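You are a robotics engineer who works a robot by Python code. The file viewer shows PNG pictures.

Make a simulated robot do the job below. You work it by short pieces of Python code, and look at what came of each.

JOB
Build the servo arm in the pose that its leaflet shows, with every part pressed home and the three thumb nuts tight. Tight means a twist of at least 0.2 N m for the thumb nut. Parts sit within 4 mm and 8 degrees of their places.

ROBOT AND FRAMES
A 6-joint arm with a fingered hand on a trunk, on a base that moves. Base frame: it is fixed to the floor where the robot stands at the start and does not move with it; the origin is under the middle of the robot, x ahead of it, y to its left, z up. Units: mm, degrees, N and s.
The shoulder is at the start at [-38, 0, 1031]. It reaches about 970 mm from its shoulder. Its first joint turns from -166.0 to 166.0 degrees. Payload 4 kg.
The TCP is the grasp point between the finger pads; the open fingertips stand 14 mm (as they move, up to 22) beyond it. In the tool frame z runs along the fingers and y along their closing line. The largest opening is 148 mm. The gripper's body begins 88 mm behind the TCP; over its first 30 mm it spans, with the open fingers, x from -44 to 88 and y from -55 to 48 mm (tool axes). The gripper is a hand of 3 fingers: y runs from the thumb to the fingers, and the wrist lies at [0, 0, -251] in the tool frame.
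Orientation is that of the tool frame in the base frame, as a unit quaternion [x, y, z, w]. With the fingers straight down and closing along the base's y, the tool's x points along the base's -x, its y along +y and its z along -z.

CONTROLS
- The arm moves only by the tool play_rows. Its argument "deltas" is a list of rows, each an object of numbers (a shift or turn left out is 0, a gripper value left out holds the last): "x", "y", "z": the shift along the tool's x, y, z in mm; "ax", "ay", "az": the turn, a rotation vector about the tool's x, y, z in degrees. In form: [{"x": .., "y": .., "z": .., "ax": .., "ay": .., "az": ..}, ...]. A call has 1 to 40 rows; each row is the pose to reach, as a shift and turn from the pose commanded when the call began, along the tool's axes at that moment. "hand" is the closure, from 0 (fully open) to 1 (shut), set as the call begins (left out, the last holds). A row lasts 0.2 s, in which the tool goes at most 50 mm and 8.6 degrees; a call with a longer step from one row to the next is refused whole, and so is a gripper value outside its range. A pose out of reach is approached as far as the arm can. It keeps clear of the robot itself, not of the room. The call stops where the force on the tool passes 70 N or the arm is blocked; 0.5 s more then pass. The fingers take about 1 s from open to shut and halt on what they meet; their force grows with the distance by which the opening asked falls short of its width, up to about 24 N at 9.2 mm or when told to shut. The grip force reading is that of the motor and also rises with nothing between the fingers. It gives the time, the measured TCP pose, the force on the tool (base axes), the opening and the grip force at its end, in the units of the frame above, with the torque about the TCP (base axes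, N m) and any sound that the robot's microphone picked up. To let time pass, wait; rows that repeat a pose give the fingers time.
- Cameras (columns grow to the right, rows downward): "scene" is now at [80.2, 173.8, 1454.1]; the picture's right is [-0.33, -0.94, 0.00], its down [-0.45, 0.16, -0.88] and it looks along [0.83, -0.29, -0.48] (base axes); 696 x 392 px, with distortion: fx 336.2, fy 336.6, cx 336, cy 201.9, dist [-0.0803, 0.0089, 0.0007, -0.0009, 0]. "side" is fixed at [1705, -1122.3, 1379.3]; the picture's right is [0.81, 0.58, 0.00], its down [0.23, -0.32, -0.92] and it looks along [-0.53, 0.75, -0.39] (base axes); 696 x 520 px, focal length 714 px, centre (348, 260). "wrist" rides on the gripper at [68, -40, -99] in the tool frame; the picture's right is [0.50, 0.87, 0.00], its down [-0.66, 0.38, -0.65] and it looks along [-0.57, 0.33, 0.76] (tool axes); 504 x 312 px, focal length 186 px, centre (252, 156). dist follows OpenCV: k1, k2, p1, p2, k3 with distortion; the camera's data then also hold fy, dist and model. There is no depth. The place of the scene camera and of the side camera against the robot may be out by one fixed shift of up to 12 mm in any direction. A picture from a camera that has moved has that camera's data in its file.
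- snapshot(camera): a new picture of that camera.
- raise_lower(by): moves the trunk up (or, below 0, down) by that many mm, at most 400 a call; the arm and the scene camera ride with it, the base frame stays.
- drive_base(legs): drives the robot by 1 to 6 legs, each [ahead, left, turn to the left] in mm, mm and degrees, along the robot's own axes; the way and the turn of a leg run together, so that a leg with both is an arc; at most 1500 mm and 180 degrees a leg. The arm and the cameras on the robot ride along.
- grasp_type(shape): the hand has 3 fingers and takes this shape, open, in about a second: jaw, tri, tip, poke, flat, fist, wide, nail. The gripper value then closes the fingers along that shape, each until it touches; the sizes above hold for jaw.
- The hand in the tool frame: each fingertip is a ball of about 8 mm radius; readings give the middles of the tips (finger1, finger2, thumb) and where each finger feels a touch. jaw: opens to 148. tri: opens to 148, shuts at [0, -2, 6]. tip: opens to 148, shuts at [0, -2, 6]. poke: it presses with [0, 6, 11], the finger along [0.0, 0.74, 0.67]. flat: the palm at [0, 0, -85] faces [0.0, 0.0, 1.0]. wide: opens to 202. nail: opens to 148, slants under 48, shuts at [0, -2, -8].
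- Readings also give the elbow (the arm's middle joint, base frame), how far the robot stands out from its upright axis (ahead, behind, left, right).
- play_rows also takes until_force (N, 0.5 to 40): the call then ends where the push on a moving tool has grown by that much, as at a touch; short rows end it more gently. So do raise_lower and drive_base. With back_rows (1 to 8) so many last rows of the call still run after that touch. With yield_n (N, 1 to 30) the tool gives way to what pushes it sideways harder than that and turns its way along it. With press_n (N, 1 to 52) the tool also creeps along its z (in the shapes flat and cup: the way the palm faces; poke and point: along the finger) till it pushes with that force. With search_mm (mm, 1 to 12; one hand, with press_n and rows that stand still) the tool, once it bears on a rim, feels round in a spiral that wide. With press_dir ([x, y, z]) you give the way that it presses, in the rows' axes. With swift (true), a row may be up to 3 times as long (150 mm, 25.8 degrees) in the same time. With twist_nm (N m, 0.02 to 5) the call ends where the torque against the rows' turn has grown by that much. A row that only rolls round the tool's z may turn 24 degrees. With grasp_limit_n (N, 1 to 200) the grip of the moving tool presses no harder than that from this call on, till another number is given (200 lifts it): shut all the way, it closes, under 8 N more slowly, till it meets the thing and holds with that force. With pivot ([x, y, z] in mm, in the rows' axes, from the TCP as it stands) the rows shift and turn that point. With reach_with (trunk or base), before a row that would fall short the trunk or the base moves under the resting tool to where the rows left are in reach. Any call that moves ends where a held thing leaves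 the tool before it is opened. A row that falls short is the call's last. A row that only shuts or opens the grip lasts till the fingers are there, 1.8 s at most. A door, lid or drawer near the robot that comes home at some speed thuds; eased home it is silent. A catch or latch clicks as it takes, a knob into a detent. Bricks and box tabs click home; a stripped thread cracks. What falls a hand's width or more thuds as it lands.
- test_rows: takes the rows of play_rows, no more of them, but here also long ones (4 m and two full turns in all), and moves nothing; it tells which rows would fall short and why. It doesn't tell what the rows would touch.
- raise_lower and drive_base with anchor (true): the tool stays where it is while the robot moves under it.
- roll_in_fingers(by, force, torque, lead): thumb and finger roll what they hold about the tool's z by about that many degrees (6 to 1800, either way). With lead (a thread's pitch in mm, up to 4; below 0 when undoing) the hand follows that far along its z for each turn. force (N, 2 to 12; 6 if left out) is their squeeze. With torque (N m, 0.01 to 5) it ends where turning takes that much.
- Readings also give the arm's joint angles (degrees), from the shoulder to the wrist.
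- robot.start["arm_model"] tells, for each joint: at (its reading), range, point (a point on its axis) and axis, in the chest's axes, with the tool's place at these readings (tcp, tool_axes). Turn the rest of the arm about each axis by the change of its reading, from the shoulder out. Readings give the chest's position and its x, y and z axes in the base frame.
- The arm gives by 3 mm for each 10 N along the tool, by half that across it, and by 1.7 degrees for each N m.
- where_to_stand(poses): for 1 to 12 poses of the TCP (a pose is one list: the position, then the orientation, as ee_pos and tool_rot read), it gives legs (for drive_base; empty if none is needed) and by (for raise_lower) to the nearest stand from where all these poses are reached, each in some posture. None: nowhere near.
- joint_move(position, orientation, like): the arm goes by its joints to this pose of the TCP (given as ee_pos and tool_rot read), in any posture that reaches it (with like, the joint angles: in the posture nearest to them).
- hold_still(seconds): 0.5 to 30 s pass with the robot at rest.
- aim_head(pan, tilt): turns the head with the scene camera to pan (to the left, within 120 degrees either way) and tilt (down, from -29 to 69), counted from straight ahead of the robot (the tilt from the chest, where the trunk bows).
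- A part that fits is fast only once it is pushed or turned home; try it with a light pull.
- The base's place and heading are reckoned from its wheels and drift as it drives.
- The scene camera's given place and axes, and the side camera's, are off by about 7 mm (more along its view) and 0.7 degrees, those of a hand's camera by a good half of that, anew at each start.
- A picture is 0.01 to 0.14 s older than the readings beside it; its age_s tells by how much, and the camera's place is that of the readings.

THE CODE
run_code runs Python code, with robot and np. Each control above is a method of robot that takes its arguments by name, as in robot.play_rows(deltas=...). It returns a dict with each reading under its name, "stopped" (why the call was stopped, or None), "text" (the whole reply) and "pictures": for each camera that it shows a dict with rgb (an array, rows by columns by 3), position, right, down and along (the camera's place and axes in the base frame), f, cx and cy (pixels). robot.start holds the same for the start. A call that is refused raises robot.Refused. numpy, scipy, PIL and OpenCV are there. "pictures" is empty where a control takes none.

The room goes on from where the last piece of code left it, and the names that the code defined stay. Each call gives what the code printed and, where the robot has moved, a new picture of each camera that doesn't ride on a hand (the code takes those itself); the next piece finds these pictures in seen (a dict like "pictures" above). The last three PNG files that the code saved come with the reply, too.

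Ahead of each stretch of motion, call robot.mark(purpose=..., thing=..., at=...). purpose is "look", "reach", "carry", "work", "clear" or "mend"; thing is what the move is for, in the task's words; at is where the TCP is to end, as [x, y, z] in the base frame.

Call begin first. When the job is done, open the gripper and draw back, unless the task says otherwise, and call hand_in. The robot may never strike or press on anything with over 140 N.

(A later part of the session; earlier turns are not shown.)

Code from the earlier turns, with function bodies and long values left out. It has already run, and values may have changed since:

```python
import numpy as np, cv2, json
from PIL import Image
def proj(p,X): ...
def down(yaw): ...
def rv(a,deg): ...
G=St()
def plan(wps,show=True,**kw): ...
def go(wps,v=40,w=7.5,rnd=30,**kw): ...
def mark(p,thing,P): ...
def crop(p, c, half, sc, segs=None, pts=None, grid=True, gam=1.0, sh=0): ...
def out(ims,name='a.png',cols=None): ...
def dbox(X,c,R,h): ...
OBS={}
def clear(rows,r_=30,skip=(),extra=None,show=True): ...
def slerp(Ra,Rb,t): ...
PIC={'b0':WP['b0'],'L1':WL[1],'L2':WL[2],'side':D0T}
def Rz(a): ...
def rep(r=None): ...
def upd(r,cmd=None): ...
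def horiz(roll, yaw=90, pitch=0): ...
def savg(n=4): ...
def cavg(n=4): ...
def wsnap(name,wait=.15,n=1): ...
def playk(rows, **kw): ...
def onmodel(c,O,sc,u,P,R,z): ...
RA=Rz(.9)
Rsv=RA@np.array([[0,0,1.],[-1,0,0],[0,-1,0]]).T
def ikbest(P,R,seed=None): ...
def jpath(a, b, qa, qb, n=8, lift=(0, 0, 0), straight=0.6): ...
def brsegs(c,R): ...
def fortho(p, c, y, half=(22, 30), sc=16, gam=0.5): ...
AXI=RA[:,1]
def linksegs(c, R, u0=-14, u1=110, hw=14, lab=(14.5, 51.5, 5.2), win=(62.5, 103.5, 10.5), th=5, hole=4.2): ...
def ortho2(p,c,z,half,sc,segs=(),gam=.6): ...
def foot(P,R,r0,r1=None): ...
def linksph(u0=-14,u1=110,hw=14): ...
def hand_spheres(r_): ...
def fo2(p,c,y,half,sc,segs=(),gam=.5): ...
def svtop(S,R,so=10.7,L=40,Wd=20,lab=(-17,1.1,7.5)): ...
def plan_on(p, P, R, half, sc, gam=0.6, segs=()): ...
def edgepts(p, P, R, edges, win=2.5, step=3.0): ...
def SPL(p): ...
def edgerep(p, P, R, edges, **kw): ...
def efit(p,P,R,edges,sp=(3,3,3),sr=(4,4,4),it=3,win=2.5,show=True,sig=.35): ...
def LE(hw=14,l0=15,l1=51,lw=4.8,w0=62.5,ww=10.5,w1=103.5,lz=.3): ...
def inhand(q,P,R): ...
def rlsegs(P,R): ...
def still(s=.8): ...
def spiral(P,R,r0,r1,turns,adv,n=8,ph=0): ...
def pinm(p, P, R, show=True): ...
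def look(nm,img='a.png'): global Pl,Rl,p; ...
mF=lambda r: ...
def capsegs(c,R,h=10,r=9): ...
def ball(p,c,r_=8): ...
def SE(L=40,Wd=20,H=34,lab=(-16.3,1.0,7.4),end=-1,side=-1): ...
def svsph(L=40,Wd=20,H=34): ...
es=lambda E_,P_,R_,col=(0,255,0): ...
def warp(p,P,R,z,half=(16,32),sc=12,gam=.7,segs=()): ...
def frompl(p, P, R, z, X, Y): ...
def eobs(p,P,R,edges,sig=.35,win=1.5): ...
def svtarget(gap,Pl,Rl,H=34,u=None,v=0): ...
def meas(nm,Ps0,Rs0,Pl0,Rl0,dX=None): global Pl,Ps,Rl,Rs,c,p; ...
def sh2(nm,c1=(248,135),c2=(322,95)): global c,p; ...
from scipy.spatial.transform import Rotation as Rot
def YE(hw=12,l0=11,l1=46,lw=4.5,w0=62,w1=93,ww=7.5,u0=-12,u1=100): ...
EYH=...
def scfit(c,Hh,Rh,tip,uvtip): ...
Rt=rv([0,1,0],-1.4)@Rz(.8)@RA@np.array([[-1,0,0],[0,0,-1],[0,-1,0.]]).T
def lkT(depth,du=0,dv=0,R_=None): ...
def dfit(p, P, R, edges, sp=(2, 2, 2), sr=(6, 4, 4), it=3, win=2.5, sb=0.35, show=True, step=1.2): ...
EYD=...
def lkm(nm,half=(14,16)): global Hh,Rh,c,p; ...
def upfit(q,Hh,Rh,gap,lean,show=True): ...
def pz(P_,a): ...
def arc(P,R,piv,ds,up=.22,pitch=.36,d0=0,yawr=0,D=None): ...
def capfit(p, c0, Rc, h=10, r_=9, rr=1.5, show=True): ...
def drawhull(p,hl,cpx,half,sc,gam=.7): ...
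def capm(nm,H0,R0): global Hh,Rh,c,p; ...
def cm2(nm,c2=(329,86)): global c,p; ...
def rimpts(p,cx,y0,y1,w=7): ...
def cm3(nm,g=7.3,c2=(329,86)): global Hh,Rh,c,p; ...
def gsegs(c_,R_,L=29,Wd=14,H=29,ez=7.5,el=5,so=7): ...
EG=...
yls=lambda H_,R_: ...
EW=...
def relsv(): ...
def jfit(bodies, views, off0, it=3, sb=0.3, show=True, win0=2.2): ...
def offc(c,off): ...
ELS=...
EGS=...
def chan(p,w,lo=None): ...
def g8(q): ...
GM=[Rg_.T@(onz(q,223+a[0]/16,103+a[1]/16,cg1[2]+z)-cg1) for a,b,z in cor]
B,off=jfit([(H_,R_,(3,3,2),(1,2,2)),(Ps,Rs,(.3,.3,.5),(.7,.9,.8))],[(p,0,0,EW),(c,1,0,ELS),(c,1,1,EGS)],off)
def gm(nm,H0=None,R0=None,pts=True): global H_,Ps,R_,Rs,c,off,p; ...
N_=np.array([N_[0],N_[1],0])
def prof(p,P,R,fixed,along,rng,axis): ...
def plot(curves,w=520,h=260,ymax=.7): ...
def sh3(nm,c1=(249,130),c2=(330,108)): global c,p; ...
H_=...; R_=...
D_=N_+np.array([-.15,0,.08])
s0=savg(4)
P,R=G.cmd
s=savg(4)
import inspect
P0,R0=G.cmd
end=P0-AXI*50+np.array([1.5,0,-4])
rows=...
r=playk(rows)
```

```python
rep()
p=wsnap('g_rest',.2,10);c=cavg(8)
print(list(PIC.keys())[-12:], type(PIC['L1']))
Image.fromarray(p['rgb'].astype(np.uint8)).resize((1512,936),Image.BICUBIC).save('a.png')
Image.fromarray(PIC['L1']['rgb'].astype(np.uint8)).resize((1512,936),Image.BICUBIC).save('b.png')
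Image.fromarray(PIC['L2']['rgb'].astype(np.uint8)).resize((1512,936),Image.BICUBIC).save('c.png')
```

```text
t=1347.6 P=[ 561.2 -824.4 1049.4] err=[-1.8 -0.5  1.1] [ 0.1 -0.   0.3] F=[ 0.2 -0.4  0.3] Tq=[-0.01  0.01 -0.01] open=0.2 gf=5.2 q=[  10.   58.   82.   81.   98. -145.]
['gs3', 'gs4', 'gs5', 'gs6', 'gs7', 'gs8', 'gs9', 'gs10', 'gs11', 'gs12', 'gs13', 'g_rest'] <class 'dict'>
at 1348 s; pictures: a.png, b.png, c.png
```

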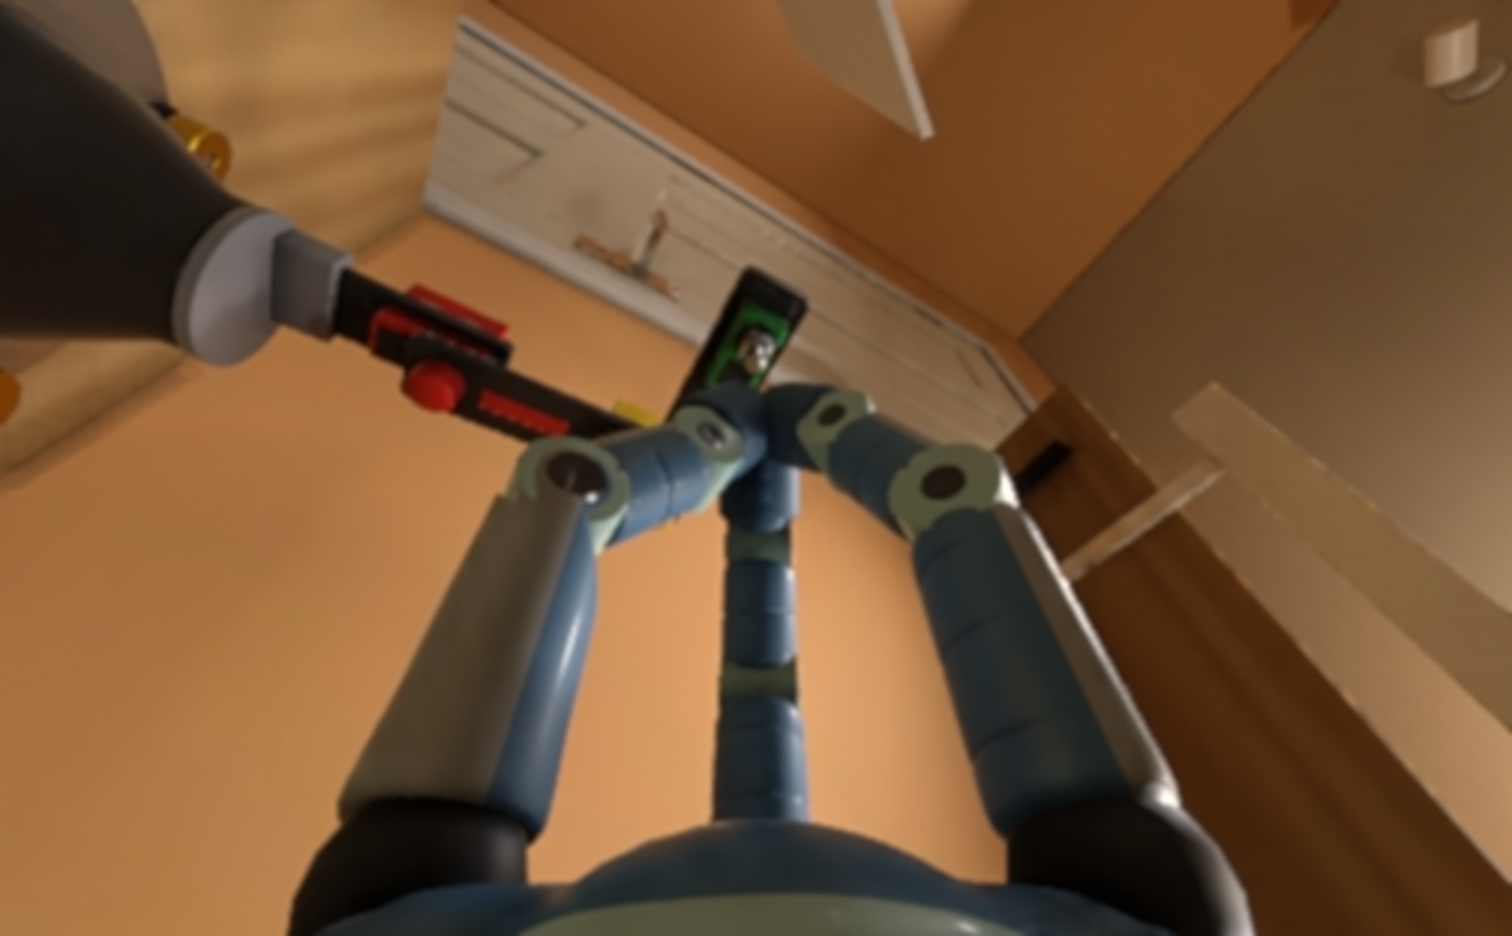

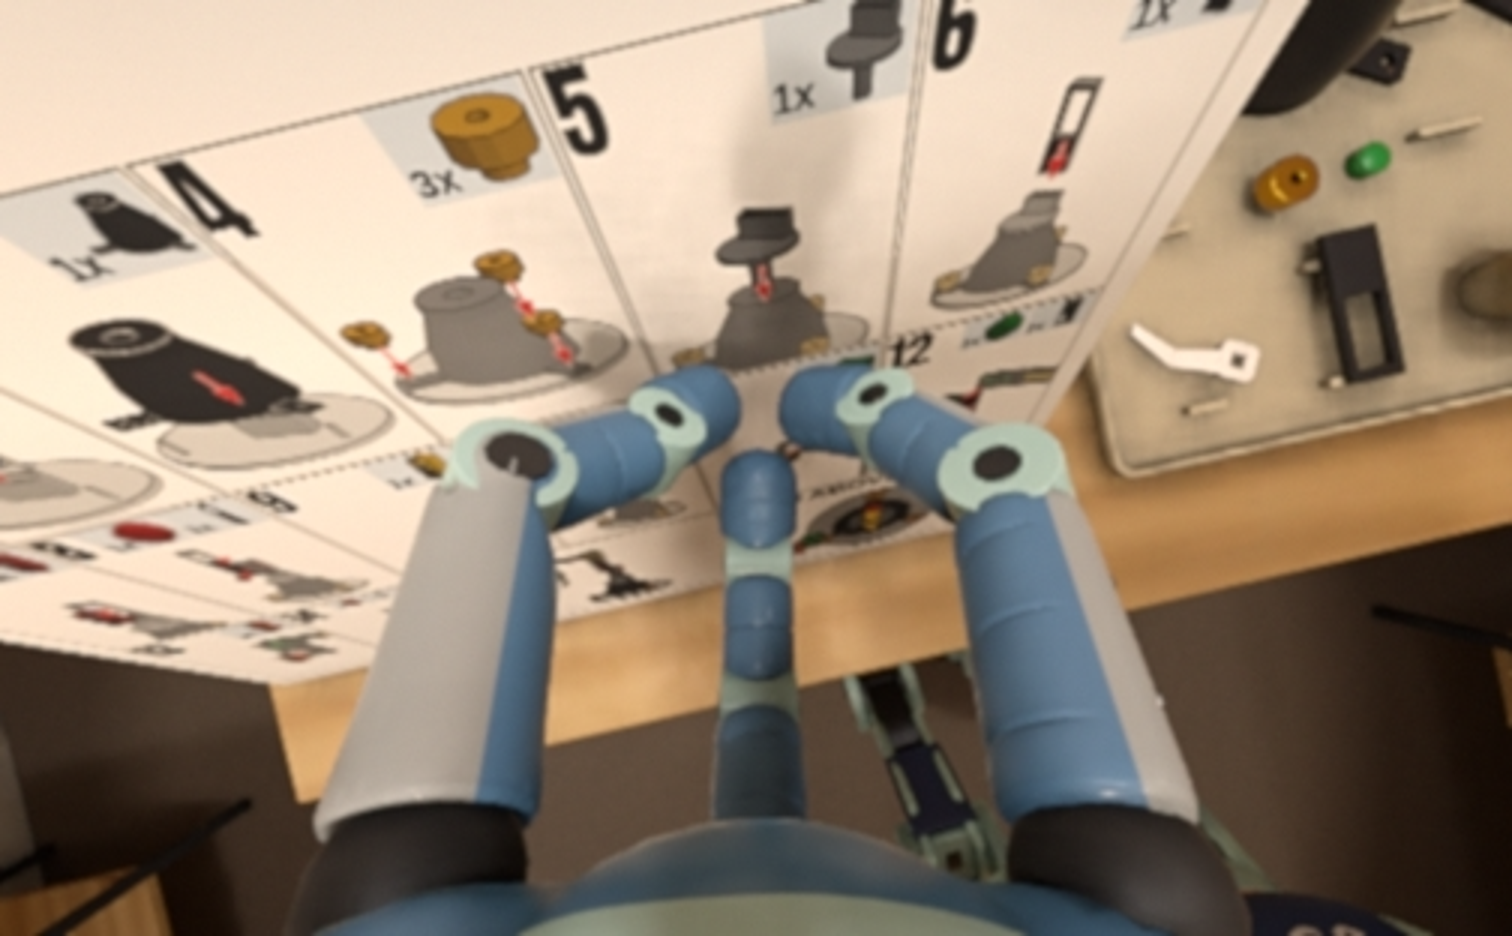

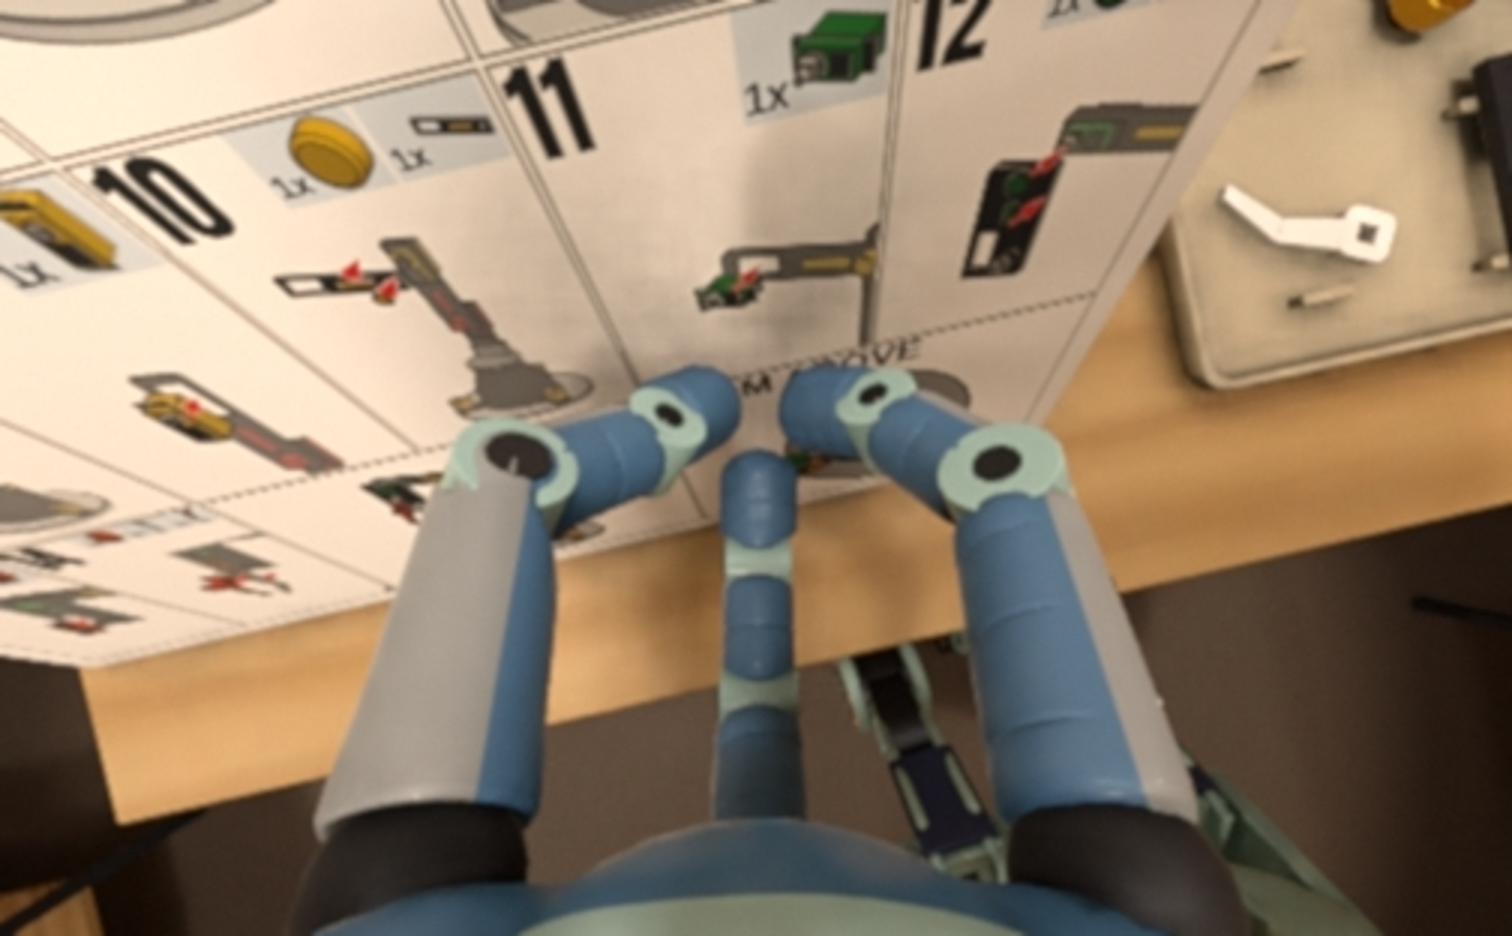

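```python
c=cavg(16)
print('EG',EG);print('EGS',EGS);print('EW',EW);print('ELS',ELS);print(GM);print(H_,R_.round(3),Rt.round(3),Rsv.round(3),off)
out([crop(p,(249,120),(30,36),12,gam=.55),crop(c,(330,108),(22,36),12,gam=.8)],'a.png')
out([crop(c,(220,240),(85,24),8,grid=False,sh=1.0),crop(c,(295,212),(40,22),12,grid=False,sh=1.)],'b.png',cols=1)
out([crop(PIC['L2'],(345,70),(45,40),12,grid=False,gam=.7)],'c.png')
```

```text
EG [((14.16, -3, -7), (14.16, 5, -7), 'earin'), ((14.34, -5, -29), (14.34, 5, -29), 'botend'), ((12, 7, -29), (2, 7, -29), 'botside'), ((-13.1, -2, 0.3), (-13.1, 3.5, 0.3), 'lab0'), ((-11.5, 5, 0.3), (-7, 5, 0.3), 'lab+'), ((15.5, 7.05, -9.2), (18, 7.05, -9.2), 'ear+'), ((19, -4.5, -9.2), (19, 4.5, -9.2), 'earout')]
EGS [((-12, -7, -29), (12, -7, -29), 'Grear'), ((14.5, -5, -29), (14.5, 5, -29), 'Grear2'), ((-14.5, -7, -27), (-14.5, -7, -15), 'Gfar'), ((14.5, 7, -27), (14.5, 7, -12), 'Gnear'), ((14.5, -7, -27), (14.5, -7, -15), 'Gmid')]
EW [((102.2, -8, -5), (102.2, 8, -5), 'u1b'), ((94.5, -5, 0), (94.5, 5, 0), 'w1'), ((70, 12.3, -5), (98, 12.3, -5), 's+b'), ((78, -12.3, 0), (98, -12.3, 0), 's-'), ((0, -12.3, 0), (25, -12.3, 0), 's-'), ((80, 7.6, 0), (92, 7.6, 0), 'w+'), ((86, -7.6, -5), (92, -7.6, -5), 'w-b'), ((15.5, -2.8, 0.6), (15.5, 1, 0.6), 'lab0'), ((17.5, -3.95, 0.6), (28, -3.95, 0.6), 'lab-'), ((20, 3.95, 0.6), (28, 3.95, 0.6), 'lab+')]
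ELS [((30, -12.3, 0), (100, -12.3, 0), 'Sf'), ((45, -12.3, -5), (100, -12.3, -5), 'Sb'), ((102.2, -8, 0), (102.2, 10, 0), 'Sef'), ((102.2, -8, -5), (102.2, 10, -5), 'Seb'), ((102.2, 12.3, -1.5), (102.2, 12.3, -3.5), 'Send')]
[array([ 13.57,   6.63, -29.  ]), array([19.73,  6.94, -9.2 ]), array([14.76,  7.  , -7.  ]), array([20.19, -6.91, -8.5 ]), array([-3.01,  4.33,  0.3 ]), array([-11.83,   4.06,   0.3 ]), array([-12.26,  -5.23,   0.3 ]), array([ 6.77, -0.09, 14.5 ]), array([  3.37,   6.79, -29.  ])]
[ 648.3  -755.23 1052.19] [[-1.    0.05  0.01]
 [-0.01  0.   -1.  ]
 [-0.05 -1.   -0.  ]] [[-1.    0.02  0.03]
 [-0.03  0.   -1.  ]
 [-0.02 -1.    0.  ]] [[ 0.   -1.    0.02]
 [ 0.   -0.02 -1.  ]
 [ 1.    0.    0.  ]] [-0.05 -5.71]
crop origin 219 84 sc 12
crop origin 308 72 sc 12
crop origin 135 216 sc 8
crop origin 255 190 sc 12
crop origin 300 30 sc 12
at 1348 s; pictures: a.png, b.png, c.png
```

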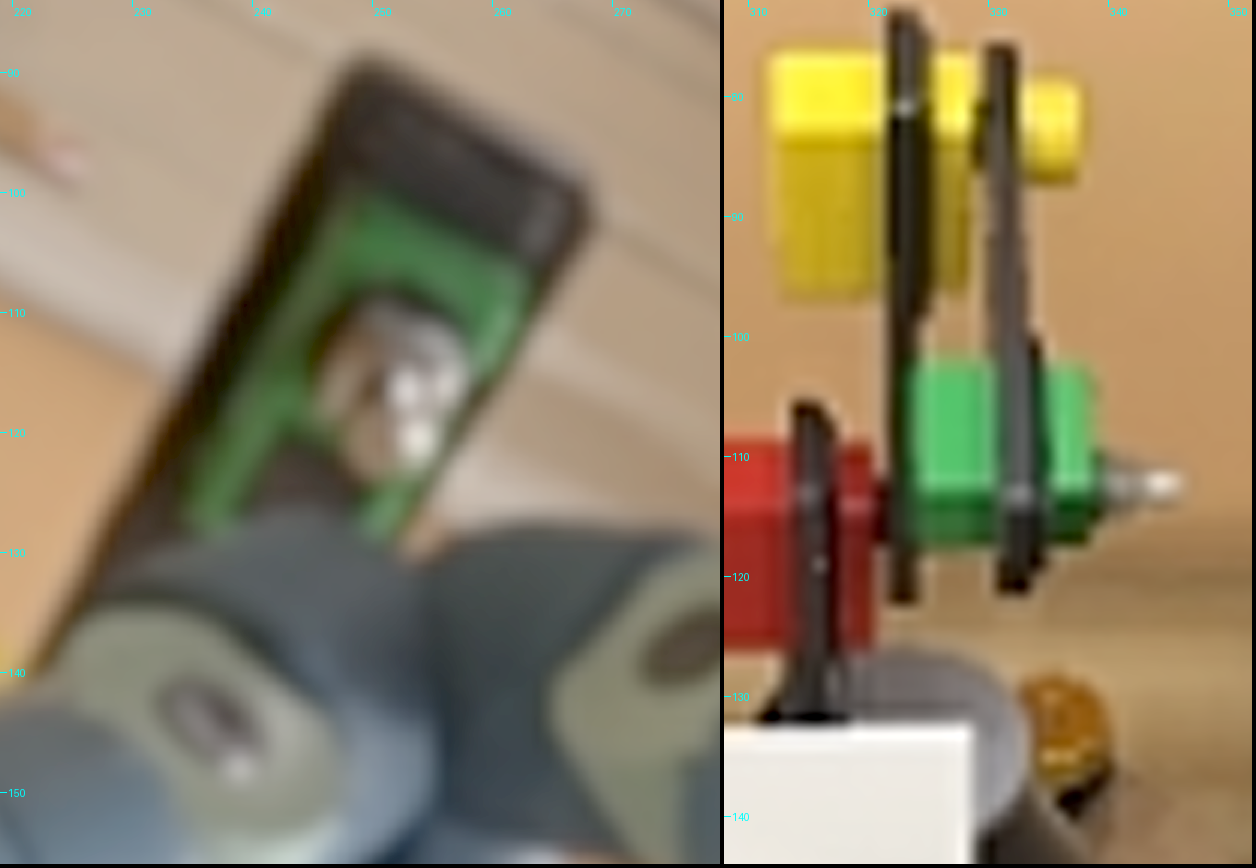

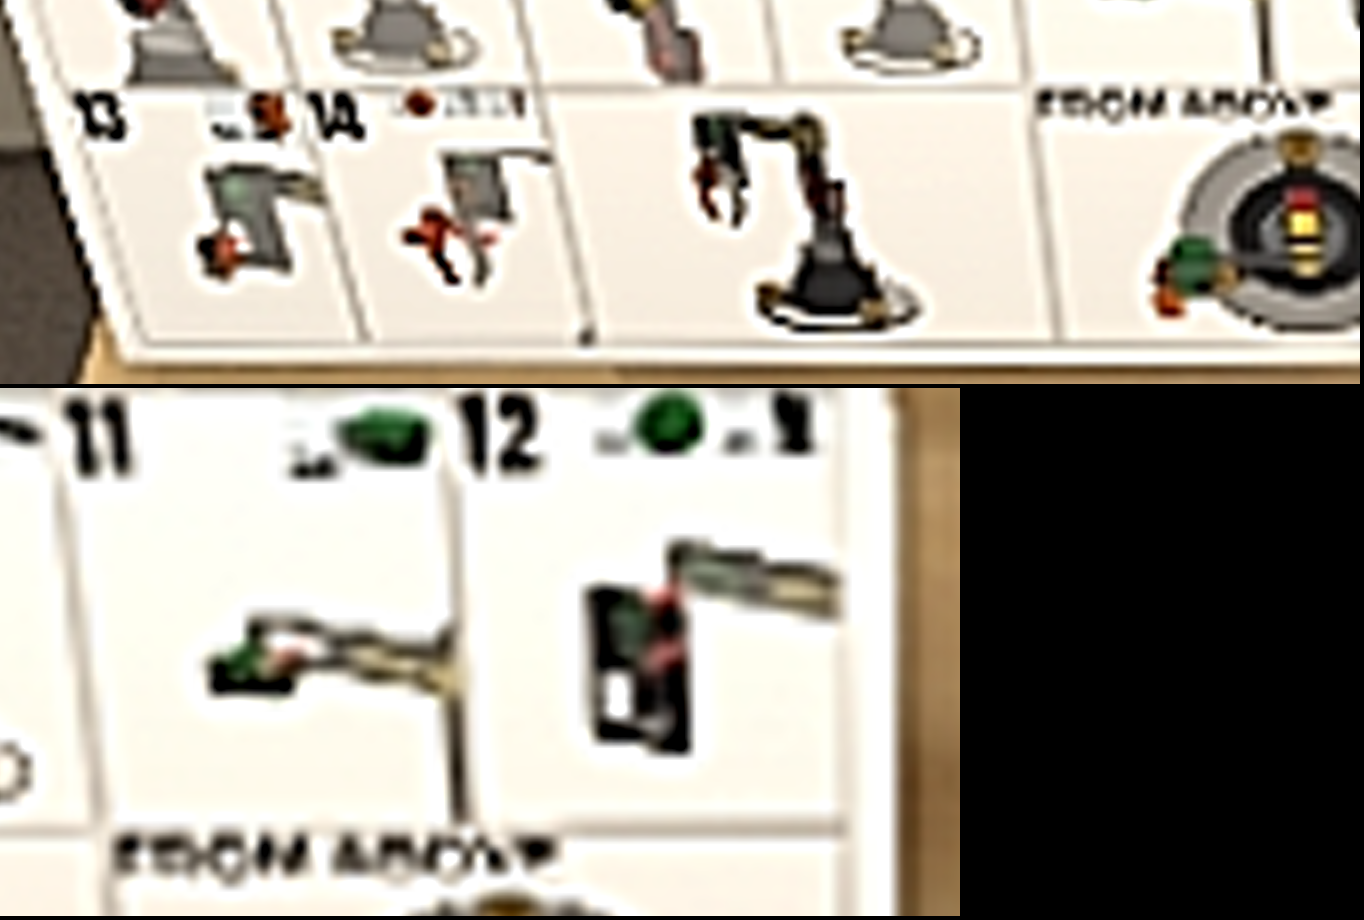

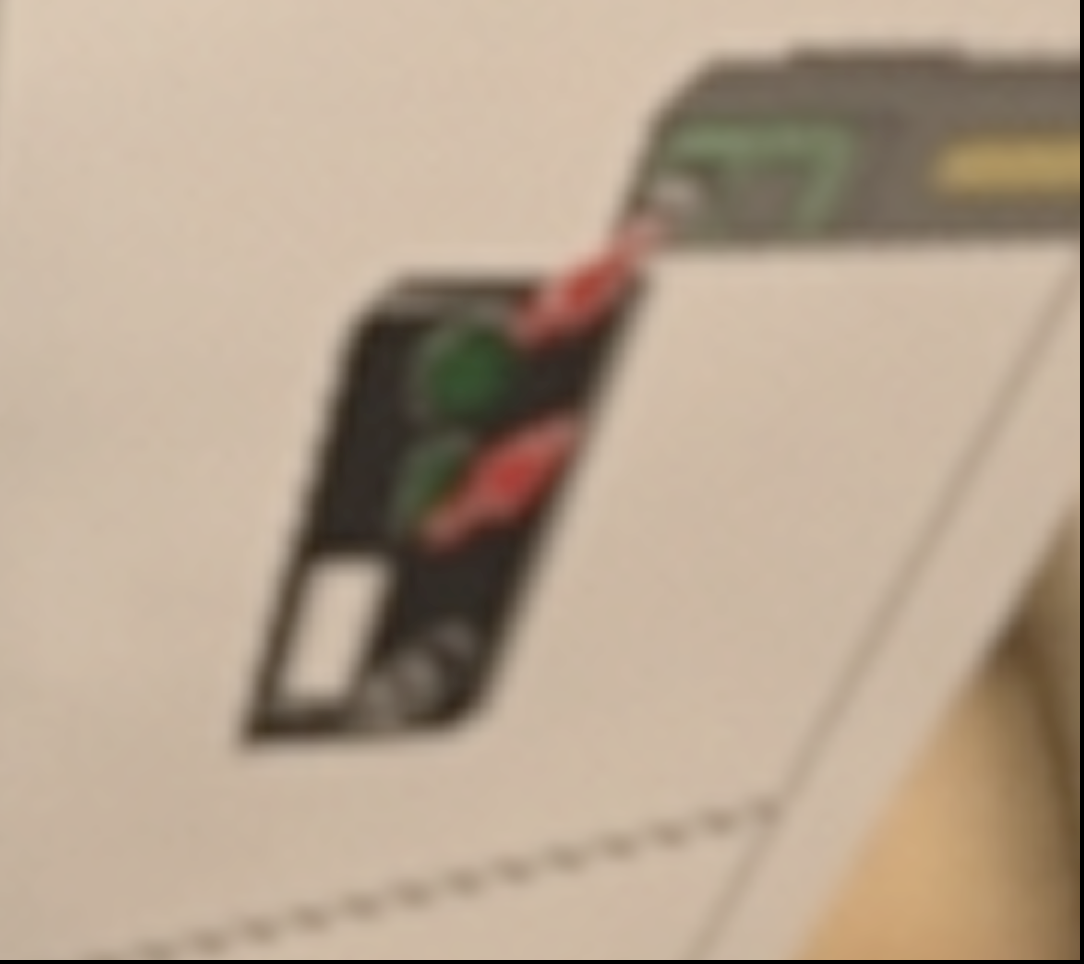

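```python
print(EYD);print(EYH)
mark('reach','green plate',[547,-1133,806])
cmd=G.cmd;r=robot.grasp_type(shape='nail');G.shape='nail';upd(r);G.cmd=cmd;rep();print(r['fingertips'])
p=wsnap('g_rest2',.2,12);c=cavg(8)
out([crop(p,(225,150),(60,70),7,gam=.55)],'a.png')
```

```text
[((17.5, 3.95, 0.6), (47, 3.95, 0.6), 'lab+'), ((17.5, -3.95, 0.6), (47, -3.95, 0.6), 'lab-'), ((15.5, -2.8, 0.6), (15.5, 2.8, 0.6), 'lab0'), ((49.2, -2.8, 0.6), (49.2, 2.8, 0.6), 'lab1'), ((28, -12.3, 0), (80, -12.3, 0), 's-'), ((28, 12.3, 0), (80, 12.3, 0), 's+'), ((64.7, -6, -5), (64.7, 6, -5), 'w0b'), ((-8, -12.3, 0), (-2, -12.3, 0), 's-'), ((-8, 12.3, 0), (-2, 12.3, 0), 's+'), ((-12.5, 8, 0), (-12.5, 9.5, 0), 'end'), ((-12.5, -9.5, 0), (-12.5, -8, 0), 'end'), ((3.8, -2.5, 0), (3.8, 2.5, 0), 'h1'), ((-3.8, -2.5, -5), (-3.8, 2.5, -5), 'h0b')]
[((17.5, 3.95, 0.6), (47, 3.95, 0.6), 'lab+'), ((17.5, -3.95, 0.6), (47, -3.95, 0.6), 'lab-'), ((15.5, -2.8, 0.6), (15.5, 2.8, 0.6), 'lab0'), ((15.5, -1.5, 0.6), (15.5, 1.5, 0.6), 'lab0'), ((49.2, -2.8, 0.6), (49.2, 2.8, 0.6), 'lab1'), ((25, -12.3, 0), (80, -12.3, 0), 's-'), ((25, 12.3, 0), (80, 12.3, 0), 's+'), ((64.7, -5, -5), (64.7, 5, -5), 'w0b'), ((68, 7.4, -5), (82, 7.4, -5), 'w+b'), ((68, -7.4, -5), (82, -7.4, -5), 'w-b')]
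t=1348.5 P=[ 561.2 -824.2 1049.4] err=[0. 0. 0.] [0. 0. 0.] F=[-0.1  0.2  0. ] Tq=[-0.01  0.02 -0.02] open=138.8 gf=0.0 q=[  10.   58.   82.   81.   98. -145.]
[[68.3, 39.1, 7.4], [-67.8, 39.1, 6.4], [-0.6, -78.6, 8.1]]
crop origin 165 80 sc 7
at 1349 s; pictures: scene, side, a.png
```

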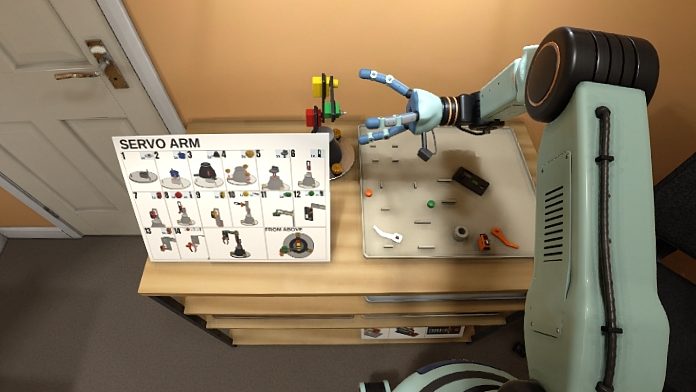

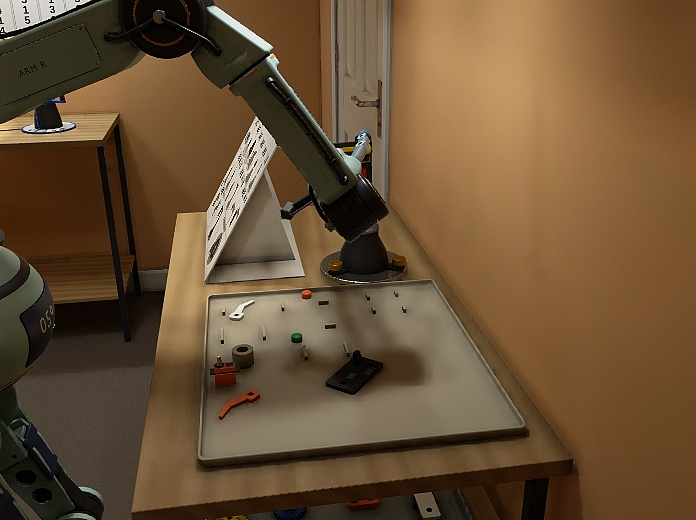

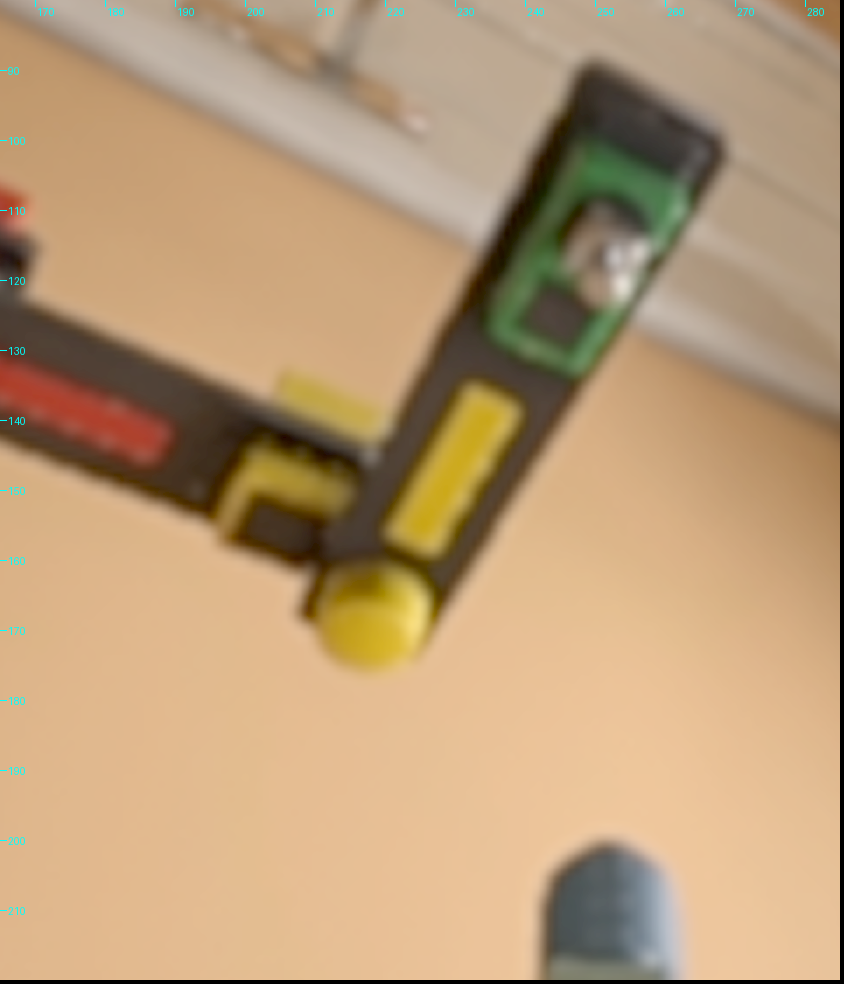

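```python
ELF=[((17.5,3.95,.6),(47,3.95,.6),'lab+'),((17.5,-3.95,.6),(47,-3.95,.6),'lab-'),((15.5,-2.8,.6),(15.5,2.8,.6),'lab0'),((49.2,-2.8,.6),(49.2,2.8,.6),'lab1'),((12,-12.3,0),(58,-12.3,0),'s-'),((28,12.3,-5),(98,12.3,-5),'s+b'),((102.2,-8,-5),(102.2,8,-5),'u1b')]
Hh,Rh=efit(p,np.array([650,-755,1052.]),rv([0,1,0],-1.7)@Rz(-1)@Rt,ELF,sp=(3,1.5,3),sr=(1,2,1),win=3.5,it=4)
B,off=jfit([(Hh,Rh,(3,3,2),(1.5,2,2))],[(p,0,0,ELF),(c,1,0,ELS[:2])],off)
Hh,Rh=B[0];print(Hh.round(1),np.degrees(Rot.from_matrix(Rh@Rt.T).as_rotvec()).round(1))
Ps=Hh+Rh@[79.6,0,9.3]
print('shaft',(Hh+Rh@[86.5,0,9.3]).round(1))
out([crop(p,(245,125),(30,40),12,gam=.55,segs=[yls(Hh,Rh)[0],yls(Hh,Rh)[2]]+gsegs(Ps,Rh)[:1]+gsegs(Ps,Rh)[-2:]),crop(offc(c,off),(334,108),(16,20),24,gam=.8,segs=[yls(Hh,Rh)[0]]+gsegs(Ps,Rh)[:2]+gsegs(Ps,Rh)[-2:])],'a.png')
REST_Y=(Hh.copy(),Rh.copy())
OBS['gsv']=(lambda c_,R_:(lambda X:dbox(X,c_,R_,np.array([15,7.5,22.]))))(Hh+Rh@[79.6,0,2],Rh)
tgt=(np.array([547,-1133,870.]),down(49))
qb=ikbest(*tgt);print(qb.round())
wps=jpath(G.cmd,tgt,G.q,qb,8,lift=(0,0,20))
rows,e=plan(wps);clear(rows,60)
```

```text
efit P [ 648.62 -755.59 1053.18] d [-1.38 -0.59  1.18  0.38  0.88 -0.3 ] +- [0.46 0.6  0.24 0.96 0.19 0.76] rms 0.24 56
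 body 0 [ 1.5  0.3  0.2 -7.  -2.9  0.4] +- [0.5 0.4 1.1 2.1 0.3 0.1]
 off [-2.72 -5.65] lab+:0.2(18) lab-:0.3(17) lab0:-0.4(4) lab1:0.2(5) s+b:-0.1(50) s-:-0.4(27) u1b:0.0(15) Sb:1.0(3) Sf:-0.6(16)
[ 647.1 -755.8 1052.9] [ 7.3 -1.1  1.8]
shaft [ 561.5 -769.9 1047.5]
crop origin 215 85 sc 12
crop origin 318 88 sc 24
[ 17.  49.   0.  87.   2.  41. -68.]
n 16 maxerr 0.02 qmin [  11.   48.   78.    2.   41. -142.] qmax [ 17.  57.  87.  78.  96. -68.] end [ 17.  49.  87.   2.  41. -68.] maxstep [1. 1. 2. 6. 7. 6.]
n 16 maxerr 0.02 qmin [  11.   48.   78.    2.   41. -142.] qmax [ 17.  57.  87.  78.  96. -68.] end [ 17.  49.  87.   2.  41. -68.] maxstep [1. 1. 2. 6. 7. 6.]
{'table': (54.0, 15, 9), 'peg': (37.4, 13, 20), 'yl': (59.1, 0, 20), 'ycap': (56.1, 0, 20), 'gsv': (43.2, 0, 20)}
at 1349 s; pictures: a.png
```

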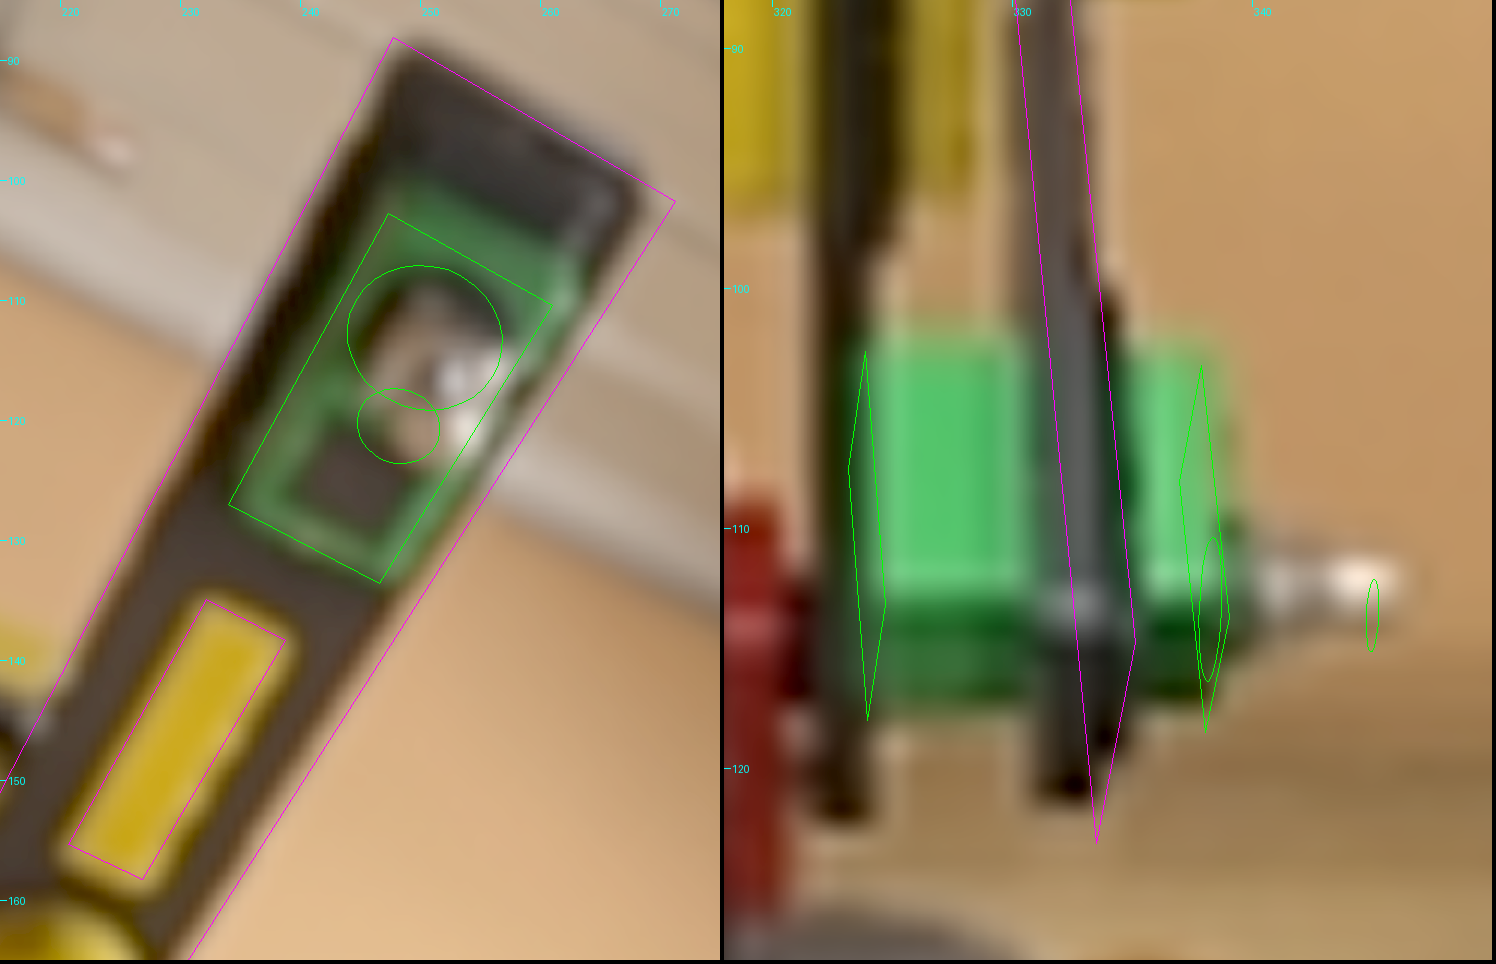

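```python
off=np.array([-0.05,-5.71])
Hh,Rh=efit(p,np.array([648.6,-755.6,1053.]),rv([0,1,0],-1.0)@Rz(-1)@Rt,ELF,sp=(3,1.5,3),sr=(.5,2,1),win=2.5,it=4)
print(Hh.round(1),np.degrees(Rot.from_matrix(Rh@Rt.T).as_rotvec()).round(1),'shaft',(Hh+Rh@[86.5,0,9.3]).round(1))
REST_Y=(Hh.copy(),Rh.copy());Ps=Hh+Rh@[79.6,0,9.3]
A=[crop(p,(245,125),(30,40),12,gam=.55,segs=[yls(Hh,Rh)[0],yls(Hh,Rh)[2]]+gsegs(Ps,Rh)[:1]+gsegs(Ps,Rh)[-2:]),crop(offc(c,off),(334,108),(16,20),24,gam=.8,segs=[yls(Hh,Rh)[0]]+gsegs(Ps,Rh)[:2]+gsegs(Ps,Rh)[-2:])]
out(A,'a.png')
r=go(wps,hand=1-66/148);print(r['fingertips'])
p=wsnap('gp0',.2,10)
out([ortho2(p,(557,-1120),809.8,(65,65),7,gam=.5)],'b.png')
Image.fromarray(p['rgb']).resize((1512,936),Image.BICUBIC).save('c.png')
```

```text
efit P [ 648.6  -755.57 1053.19] d [-0.    0.03  0.19  0.1   0.18 -0.26] +- [0.46 0.59 0.24 0.5  0.19 0.76] rms 0.24 56
[ 648.6 -755.6 1053.2] [ 0.1 -0.8 -1.3] shaft [ 562.2 -765.5 1049.8]
crop origin 215 85 sc 12
crop origin 318 88 sc 24
t=1352.3 P=[  547.6 -1132.3   871.9] err=[0.6 0.7 1.9] [0.2 0.1 0.1] F=[-0.1  0.  -0.1] Tq=[-0.01  0.04 -0.01] open=66.3 gf=0.0 q=[ 16.  49.  86.   2.  41. -68.]
[[35.3, 20.7, 3.1], [-35.7, 19.9, 3.3], [0.5, -41.9, 3.1]]
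at 1352 s; pictures: scene, side, a.png, b.png, c.png
```

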